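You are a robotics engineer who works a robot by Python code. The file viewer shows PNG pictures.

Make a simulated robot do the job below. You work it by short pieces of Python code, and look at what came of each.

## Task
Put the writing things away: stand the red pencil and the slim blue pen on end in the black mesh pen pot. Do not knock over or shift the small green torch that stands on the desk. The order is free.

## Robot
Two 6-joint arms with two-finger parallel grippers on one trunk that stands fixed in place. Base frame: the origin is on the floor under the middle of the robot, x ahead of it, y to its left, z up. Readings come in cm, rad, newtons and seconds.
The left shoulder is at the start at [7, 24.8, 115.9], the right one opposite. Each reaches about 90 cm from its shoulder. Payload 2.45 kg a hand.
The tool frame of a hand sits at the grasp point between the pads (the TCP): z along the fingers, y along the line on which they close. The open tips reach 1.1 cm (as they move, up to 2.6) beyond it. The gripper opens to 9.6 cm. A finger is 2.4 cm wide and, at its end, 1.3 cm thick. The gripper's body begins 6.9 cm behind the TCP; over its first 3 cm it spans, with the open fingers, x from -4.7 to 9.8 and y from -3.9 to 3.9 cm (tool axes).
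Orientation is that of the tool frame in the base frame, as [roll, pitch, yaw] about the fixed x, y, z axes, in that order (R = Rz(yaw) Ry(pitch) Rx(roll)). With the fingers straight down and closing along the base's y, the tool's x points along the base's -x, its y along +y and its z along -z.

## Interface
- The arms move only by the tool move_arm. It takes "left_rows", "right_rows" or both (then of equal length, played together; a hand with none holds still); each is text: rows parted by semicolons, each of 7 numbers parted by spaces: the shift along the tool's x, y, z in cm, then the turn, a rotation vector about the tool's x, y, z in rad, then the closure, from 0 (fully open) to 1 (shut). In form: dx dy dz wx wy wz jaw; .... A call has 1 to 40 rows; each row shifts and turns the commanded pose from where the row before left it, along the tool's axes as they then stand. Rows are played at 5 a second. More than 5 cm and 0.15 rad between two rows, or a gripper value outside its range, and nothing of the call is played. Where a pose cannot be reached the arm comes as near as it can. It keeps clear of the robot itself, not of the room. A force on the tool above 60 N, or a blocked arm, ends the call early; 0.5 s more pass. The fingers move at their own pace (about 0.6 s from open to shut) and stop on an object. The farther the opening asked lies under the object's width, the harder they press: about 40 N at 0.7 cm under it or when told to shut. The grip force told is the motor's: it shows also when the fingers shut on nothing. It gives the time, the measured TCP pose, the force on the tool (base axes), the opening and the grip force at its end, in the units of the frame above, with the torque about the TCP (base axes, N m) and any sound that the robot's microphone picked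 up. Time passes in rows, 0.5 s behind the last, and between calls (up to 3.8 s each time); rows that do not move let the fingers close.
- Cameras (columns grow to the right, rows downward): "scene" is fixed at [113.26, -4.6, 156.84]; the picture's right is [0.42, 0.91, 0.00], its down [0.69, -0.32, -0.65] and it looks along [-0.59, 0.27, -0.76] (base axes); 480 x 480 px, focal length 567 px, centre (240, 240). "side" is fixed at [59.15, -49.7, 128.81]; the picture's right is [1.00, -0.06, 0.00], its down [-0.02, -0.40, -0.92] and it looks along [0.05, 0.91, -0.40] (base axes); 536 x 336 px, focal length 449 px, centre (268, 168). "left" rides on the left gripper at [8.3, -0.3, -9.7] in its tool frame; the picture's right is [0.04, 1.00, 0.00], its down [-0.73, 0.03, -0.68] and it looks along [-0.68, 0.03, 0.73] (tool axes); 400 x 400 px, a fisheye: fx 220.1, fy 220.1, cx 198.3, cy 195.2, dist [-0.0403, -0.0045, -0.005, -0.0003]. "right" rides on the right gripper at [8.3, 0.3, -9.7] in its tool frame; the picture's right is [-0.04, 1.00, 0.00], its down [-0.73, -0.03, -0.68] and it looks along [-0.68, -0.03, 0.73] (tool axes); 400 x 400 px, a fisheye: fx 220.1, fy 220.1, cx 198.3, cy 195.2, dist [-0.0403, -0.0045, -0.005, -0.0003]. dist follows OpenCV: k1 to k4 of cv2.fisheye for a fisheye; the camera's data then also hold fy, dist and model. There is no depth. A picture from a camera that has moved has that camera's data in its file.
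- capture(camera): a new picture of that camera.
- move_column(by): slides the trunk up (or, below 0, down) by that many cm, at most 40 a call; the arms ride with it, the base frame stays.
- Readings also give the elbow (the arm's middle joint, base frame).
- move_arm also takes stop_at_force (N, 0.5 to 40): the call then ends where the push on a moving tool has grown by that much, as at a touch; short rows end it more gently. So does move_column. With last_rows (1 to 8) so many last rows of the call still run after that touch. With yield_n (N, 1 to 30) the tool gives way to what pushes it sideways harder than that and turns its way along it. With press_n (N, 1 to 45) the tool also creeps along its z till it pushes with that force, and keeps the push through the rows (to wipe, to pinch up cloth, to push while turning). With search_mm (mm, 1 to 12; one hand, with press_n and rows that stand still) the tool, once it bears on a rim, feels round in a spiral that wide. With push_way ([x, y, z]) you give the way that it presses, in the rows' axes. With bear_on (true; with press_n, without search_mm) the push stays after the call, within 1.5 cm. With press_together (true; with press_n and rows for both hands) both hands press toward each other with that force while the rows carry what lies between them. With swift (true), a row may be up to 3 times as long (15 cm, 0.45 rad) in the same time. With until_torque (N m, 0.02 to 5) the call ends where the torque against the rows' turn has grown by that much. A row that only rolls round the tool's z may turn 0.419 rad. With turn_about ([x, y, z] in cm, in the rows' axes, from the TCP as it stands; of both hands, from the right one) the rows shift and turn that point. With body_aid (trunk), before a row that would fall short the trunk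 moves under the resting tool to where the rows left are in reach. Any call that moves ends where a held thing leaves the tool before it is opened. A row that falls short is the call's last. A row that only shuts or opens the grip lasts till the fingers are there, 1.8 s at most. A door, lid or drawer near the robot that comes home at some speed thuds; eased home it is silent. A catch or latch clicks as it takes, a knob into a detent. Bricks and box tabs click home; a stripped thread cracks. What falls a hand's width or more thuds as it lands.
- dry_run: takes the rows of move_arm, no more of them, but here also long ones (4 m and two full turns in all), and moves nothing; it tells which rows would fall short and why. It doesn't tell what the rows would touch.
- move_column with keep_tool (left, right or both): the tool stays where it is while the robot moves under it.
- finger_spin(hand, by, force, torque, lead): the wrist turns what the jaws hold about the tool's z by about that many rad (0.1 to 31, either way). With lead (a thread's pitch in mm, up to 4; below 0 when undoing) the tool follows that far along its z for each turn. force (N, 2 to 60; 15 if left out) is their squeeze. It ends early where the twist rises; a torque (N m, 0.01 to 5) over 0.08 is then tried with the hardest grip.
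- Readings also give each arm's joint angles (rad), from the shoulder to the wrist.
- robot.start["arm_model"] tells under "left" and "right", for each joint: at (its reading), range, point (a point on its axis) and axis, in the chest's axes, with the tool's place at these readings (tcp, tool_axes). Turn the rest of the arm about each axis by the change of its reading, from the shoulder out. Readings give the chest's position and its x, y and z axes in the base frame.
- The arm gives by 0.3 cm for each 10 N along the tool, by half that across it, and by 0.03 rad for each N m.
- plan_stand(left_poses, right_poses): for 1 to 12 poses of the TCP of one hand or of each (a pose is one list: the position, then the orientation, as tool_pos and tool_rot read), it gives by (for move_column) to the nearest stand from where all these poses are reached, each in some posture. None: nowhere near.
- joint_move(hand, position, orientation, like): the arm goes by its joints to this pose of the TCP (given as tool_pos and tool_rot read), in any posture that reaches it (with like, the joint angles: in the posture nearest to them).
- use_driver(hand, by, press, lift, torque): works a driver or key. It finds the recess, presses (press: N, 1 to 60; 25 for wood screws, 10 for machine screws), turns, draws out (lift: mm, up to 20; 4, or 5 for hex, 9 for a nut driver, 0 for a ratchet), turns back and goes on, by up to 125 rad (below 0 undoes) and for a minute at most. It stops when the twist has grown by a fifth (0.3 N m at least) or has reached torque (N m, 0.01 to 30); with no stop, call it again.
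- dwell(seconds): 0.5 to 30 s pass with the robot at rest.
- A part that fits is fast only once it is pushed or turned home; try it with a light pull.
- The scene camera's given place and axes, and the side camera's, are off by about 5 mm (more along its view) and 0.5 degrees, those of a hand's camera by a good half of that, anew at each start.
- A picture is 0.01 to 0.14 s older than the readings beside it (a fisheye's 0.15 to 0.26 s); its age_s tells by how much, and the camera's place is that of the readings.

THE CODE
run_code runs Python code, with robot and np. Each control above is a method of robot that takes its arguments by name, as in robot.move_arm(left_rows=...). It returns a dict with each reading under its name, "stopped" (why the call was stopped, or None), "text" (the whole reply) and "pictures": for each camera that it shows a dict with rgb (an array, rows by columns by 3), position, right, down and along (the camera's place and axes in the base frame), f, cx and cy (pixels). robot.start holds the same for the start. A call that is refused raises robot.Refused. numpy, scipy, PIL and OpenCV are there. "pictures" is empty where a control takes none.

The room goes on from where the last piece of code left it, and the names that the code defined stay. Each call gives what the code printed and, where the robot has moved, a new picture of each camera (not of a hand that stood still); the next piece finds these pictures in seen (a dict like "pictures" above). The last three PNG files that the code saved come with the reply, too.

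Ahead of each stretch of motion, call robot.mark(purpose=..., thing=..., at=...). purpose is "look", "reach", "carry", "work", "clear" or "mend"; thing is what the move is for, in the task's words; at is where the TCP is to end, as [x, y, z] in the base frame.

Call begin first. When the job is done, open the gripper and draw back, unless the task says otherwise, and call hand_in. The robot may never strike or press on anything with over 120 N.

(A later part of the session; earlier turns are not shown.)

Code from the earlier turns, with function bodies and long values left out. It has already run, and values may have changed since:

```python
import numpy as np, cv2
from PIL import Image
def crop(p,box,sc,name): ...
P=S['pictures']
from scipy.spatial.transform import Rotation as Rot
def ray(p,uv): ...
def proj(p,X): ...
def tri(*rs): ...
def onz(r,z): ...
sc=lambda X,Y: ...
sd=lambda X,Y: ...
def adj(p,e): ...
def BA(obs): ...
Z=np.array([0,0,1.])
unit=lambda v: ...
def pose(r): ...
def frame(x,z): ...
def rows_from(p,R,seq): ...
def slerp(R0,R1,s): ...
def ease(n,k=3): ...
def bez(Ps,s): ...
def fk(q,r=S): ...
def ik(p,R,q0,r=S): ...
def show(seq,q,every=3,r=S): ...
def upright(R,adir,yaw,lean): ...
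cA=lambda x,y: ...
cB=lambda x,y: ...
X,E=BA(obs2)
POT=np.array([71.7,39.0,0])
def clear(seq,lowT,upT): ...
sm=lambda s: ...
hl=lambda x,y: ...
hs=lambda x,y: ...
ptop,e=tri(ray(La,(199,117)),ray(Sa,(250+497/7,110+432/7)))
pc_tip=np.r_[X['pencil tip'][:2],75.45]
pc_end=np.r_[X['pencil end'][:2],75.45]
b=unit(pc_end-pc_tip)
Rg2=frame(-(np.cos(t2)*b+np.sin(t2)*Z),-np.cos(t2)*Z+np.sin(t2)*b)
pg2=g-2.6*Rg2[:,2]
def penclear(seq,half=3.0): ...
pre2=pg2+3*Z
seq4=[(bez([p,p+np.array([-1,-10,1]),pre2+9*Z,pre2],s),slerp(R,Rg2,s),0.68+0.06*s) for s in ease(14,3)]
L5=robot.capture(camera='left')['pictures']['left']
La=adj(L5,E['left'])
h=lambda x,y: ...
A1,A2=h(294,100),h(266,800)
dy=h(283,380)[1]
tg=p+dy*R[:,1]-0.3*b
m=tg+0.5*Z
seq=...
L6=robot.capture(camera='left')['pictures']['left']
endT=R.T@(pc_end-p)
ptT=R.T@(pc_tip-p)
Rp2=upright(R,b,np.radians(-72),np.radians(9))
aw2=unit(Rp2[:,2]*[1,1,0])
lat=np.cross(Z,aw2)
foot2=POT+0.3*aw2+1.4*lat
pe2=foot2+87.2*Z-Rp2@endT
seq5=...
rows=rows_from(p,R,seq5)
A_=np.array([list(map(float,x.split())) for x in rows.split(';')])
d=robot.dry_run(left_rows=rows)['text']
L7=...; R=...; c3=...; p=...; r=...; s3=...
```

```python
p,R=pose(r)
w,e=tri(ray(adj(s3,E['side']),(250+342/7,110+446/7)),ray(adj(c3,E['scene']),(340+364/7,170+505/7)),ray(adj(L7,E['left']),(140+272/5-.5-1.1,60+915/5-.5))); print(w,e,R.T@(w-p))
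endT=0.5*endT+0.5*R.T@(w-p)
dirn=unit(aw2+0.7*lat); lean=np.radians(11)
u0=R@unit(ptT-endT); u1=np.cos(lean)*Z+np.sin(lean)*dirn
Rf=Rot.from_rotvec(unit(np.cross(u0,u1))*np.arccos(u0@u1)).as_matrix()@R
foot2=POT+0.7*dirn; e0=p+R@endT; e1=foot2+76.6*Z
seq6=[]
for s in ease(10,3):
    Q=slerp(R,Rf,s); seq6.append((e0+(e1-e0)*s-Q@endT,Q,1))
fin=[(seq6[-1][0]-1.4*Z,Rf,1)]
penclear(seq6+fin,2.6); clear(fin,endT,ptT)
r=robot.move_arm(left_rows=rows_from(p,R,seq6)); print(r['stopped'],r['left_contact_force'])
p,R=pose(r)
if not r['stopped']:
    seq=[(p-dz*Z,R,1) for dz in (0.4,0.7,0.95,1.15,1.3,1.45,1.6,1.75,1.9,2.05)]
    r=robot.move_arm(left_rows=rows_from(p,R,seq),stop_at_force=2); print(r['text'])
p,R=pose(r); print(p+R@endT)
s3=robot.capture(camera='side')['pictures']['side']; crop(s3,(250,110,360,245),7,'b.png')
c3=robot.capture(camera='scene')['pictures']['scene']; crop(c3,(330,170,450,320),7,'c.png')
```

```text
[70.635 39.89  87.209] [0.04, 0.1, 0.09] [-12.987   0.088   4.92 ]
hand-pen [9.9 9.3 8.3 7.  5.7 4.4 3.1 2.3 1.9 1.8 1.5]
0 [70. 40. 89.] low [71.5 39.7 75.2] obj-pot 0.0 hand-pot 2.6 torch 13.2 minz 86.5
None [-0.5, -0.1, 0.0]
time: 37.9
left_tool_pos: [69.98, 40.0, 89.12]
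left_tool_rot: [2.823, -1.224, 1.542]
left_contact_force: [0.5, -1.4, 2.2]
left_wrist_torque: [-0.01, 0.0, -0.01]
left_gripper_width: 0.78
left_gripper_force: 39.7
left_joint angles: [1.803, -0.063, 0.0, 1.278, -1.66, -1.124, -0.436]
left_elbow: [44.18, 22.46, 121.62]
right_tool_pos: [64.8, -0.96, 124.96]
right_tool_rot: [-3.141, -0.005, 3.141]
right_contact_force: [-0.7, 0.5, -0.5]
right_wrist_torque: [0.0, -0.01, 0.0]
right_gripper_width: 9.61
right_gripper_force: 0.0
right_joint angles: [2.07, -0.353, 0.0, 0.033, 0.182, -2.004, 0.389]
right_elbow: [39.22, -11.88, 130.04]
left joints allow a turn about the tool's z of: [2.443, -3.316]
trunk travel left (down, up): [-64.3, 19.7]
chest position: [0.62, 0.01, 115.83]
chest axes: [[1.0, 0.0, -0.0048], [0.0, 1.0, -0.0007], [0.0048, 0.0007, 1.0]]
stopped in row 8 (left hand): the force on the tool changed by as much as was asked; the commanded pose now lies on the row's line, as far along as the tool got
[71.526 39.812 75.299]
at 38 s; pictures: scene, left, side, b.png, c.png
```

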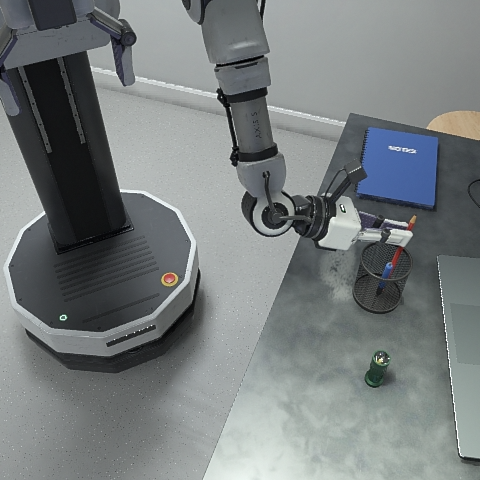

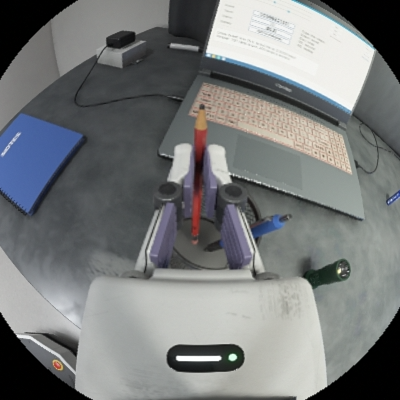

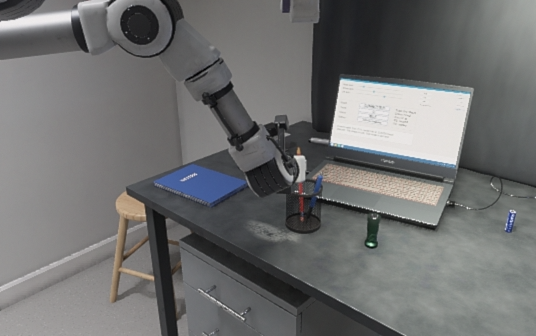

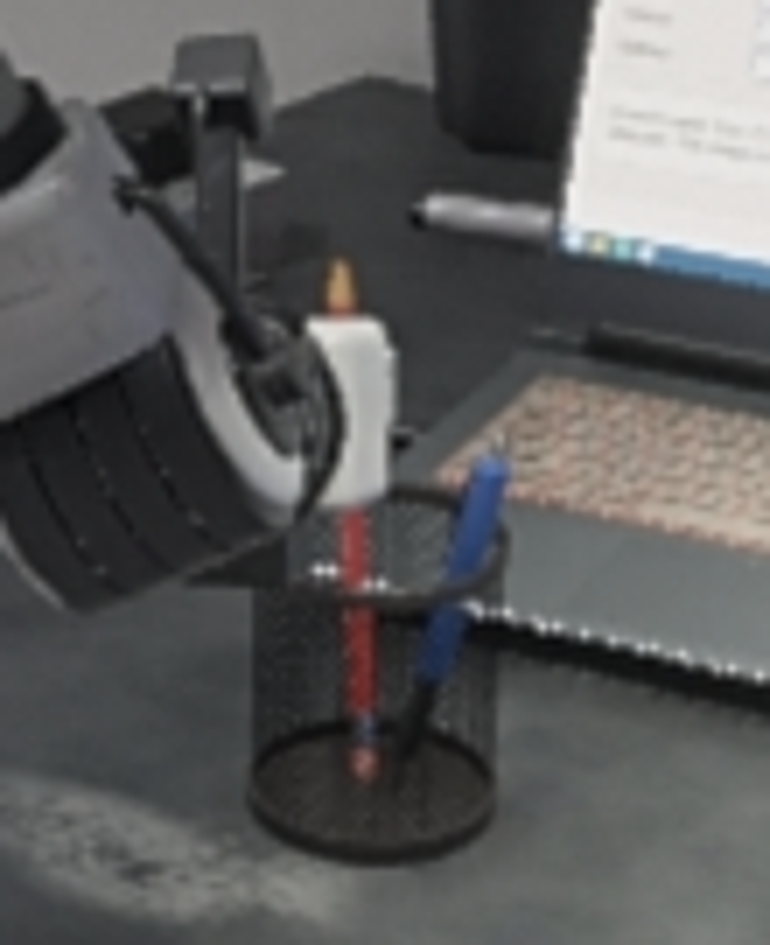

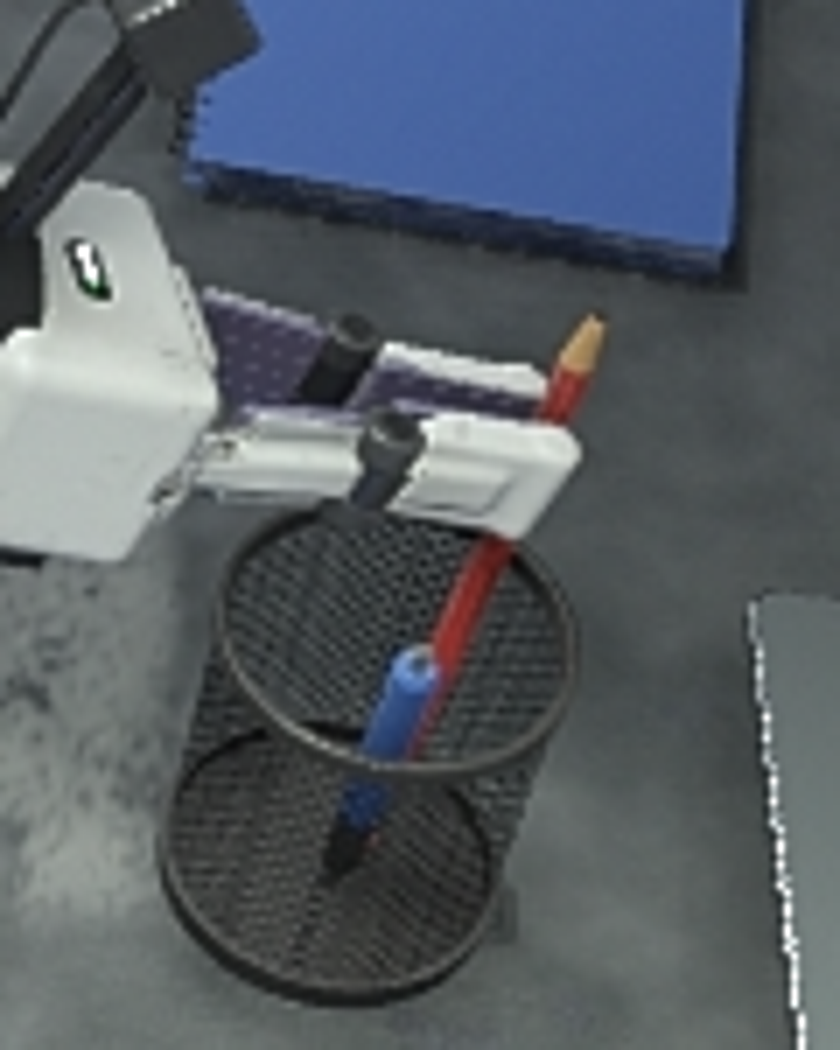

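```python
p,R=pose(r)
out=p-12*R[:,2]+9*Z+np.array([-3,0,0])
seq=[(p,R,0.87),(p,R,0.78),(p,R,0.73)]+[(bez([p,p-5*R[:,2]+1.5*Z,out],s),R,0.73*min(1,(1-s)/0.45)) for s in ease(11,3)]
penclear(seq,2.6)
robot.mark(purpose='clear',thing='red pencil',at=out.round(1).tolist())
r=robot.move_arm(left_rows=rows_from(p,R,[(a_,b_,max(0,j)) for a_,b_,j in seq])); print(r['text'])
s3=robot.capture(camera='side')['pictures']['side']; c3=robot.capture(camera='scene')['pictures']['scene']
def pair(a_,b_,box,k,n):
    x0,y0,x1,y1=box; im=np.hstack([a_['rgb'][y0:y1,x0:x1],b_['rgb'][y0:y1,x0:x1]]); Image.fromarray(im).resize((im.shape[1]*k,im.shape[0]*k),Image.BICUBIC).save(n)
pair(P['side'],s3,(270,130,395,260),5,'b.png'); pair(P['scene'],c3,(335,200,450,400),5,'c.png')
```

```text
hand-pen [ 1.5  1.5  1.5  1.7  2.   2.7  3.   3.9  5.6  7.8 10.4 12.5 14.  14.8]
time: 41.4
left_tool_pos: [63.39, 30.2, 101.05]
left_tool_rot: [2.823, -1.219, 1.543]
left_contact_force: [-0.3, 0.7, -0.8]
left_wrist_torque: [0.01, 0.01, 0.01]
left_gripper_width: 9.14
left_gripper_force: 0.0
left_joint angles: [2.18, -0.346, 0.0, 1.662, -1.377, -1.072, -0.426]
left_elbow: [37.78, 12.29, 133.52]
left hand out of reach, approached as far as the arm can: row 13 (row 13: the arm would meet the robot's body; short by 0.7 cm and 0.0 rad)
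right_tool_pos: [64.81, -1.0, 124.94]
right_tool_rot: [-3.141, -0.005, 3.141]
right_contact_force: [0.4, 0.0, -0.2]
right_wrist_torque: [0.01, -0.02, 0.02]
right_gripper_width: 9.61
right_gripper_force: 0.1
right_joint angles: [2.07, -0.353, 0.0, 0.035, 0.182, -2.002, 0.389]
right_elbow: [39.22, -11.88, 130.04]
left joints allow a turn about the tool's z of: [2.443, -3.316]
trunk travel left (down, up): [-64.3, 19.7]
chest position: [0.61, -0.03, 115.83]
chest axes: [[1.0, 0.0, -0.0047], [0.0, 1.0, -0.0005], [0.0047, 0.0005, 1.0]]
at 41 s; pictures: scene, left, side, b.png, c.png
```

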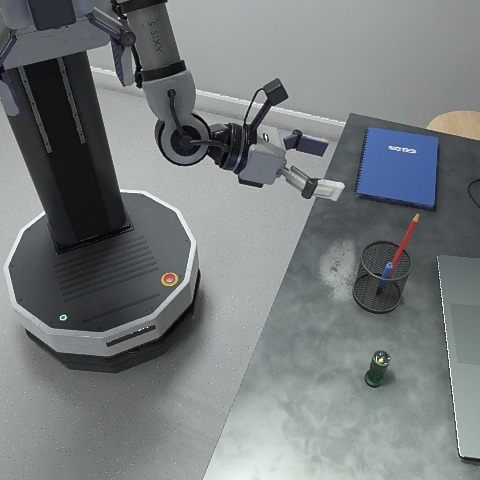

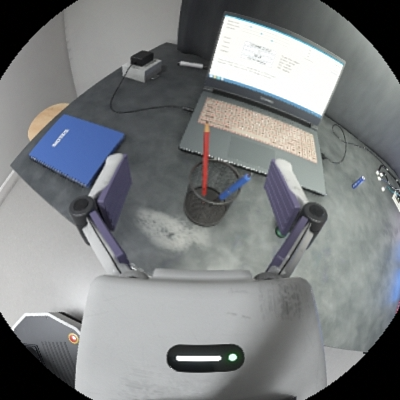

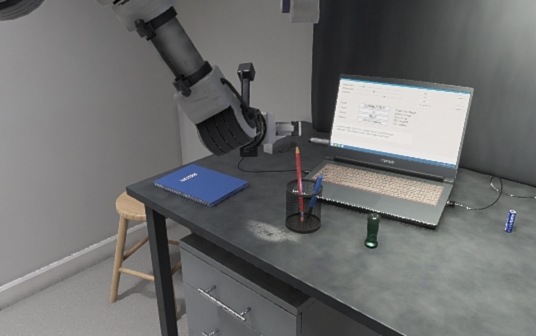

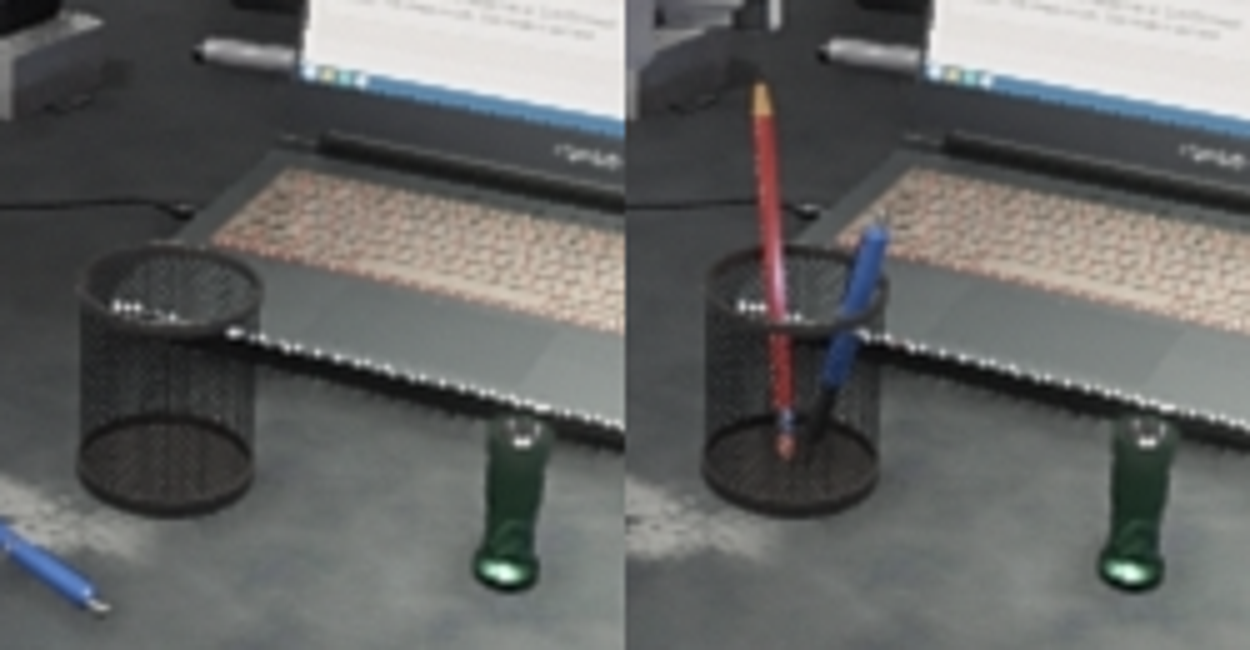

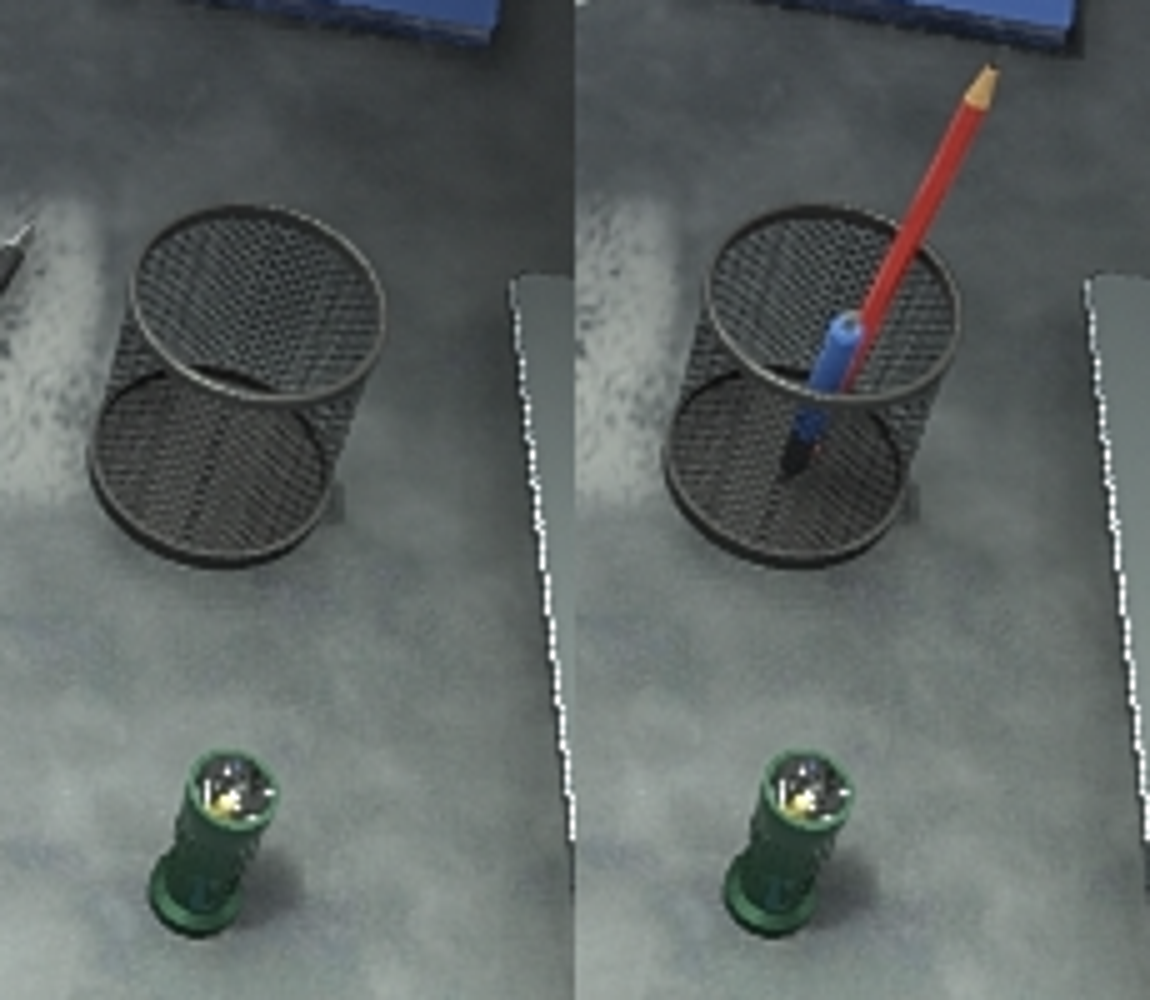

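Request:
hand_in()

```text
Handed in.
```

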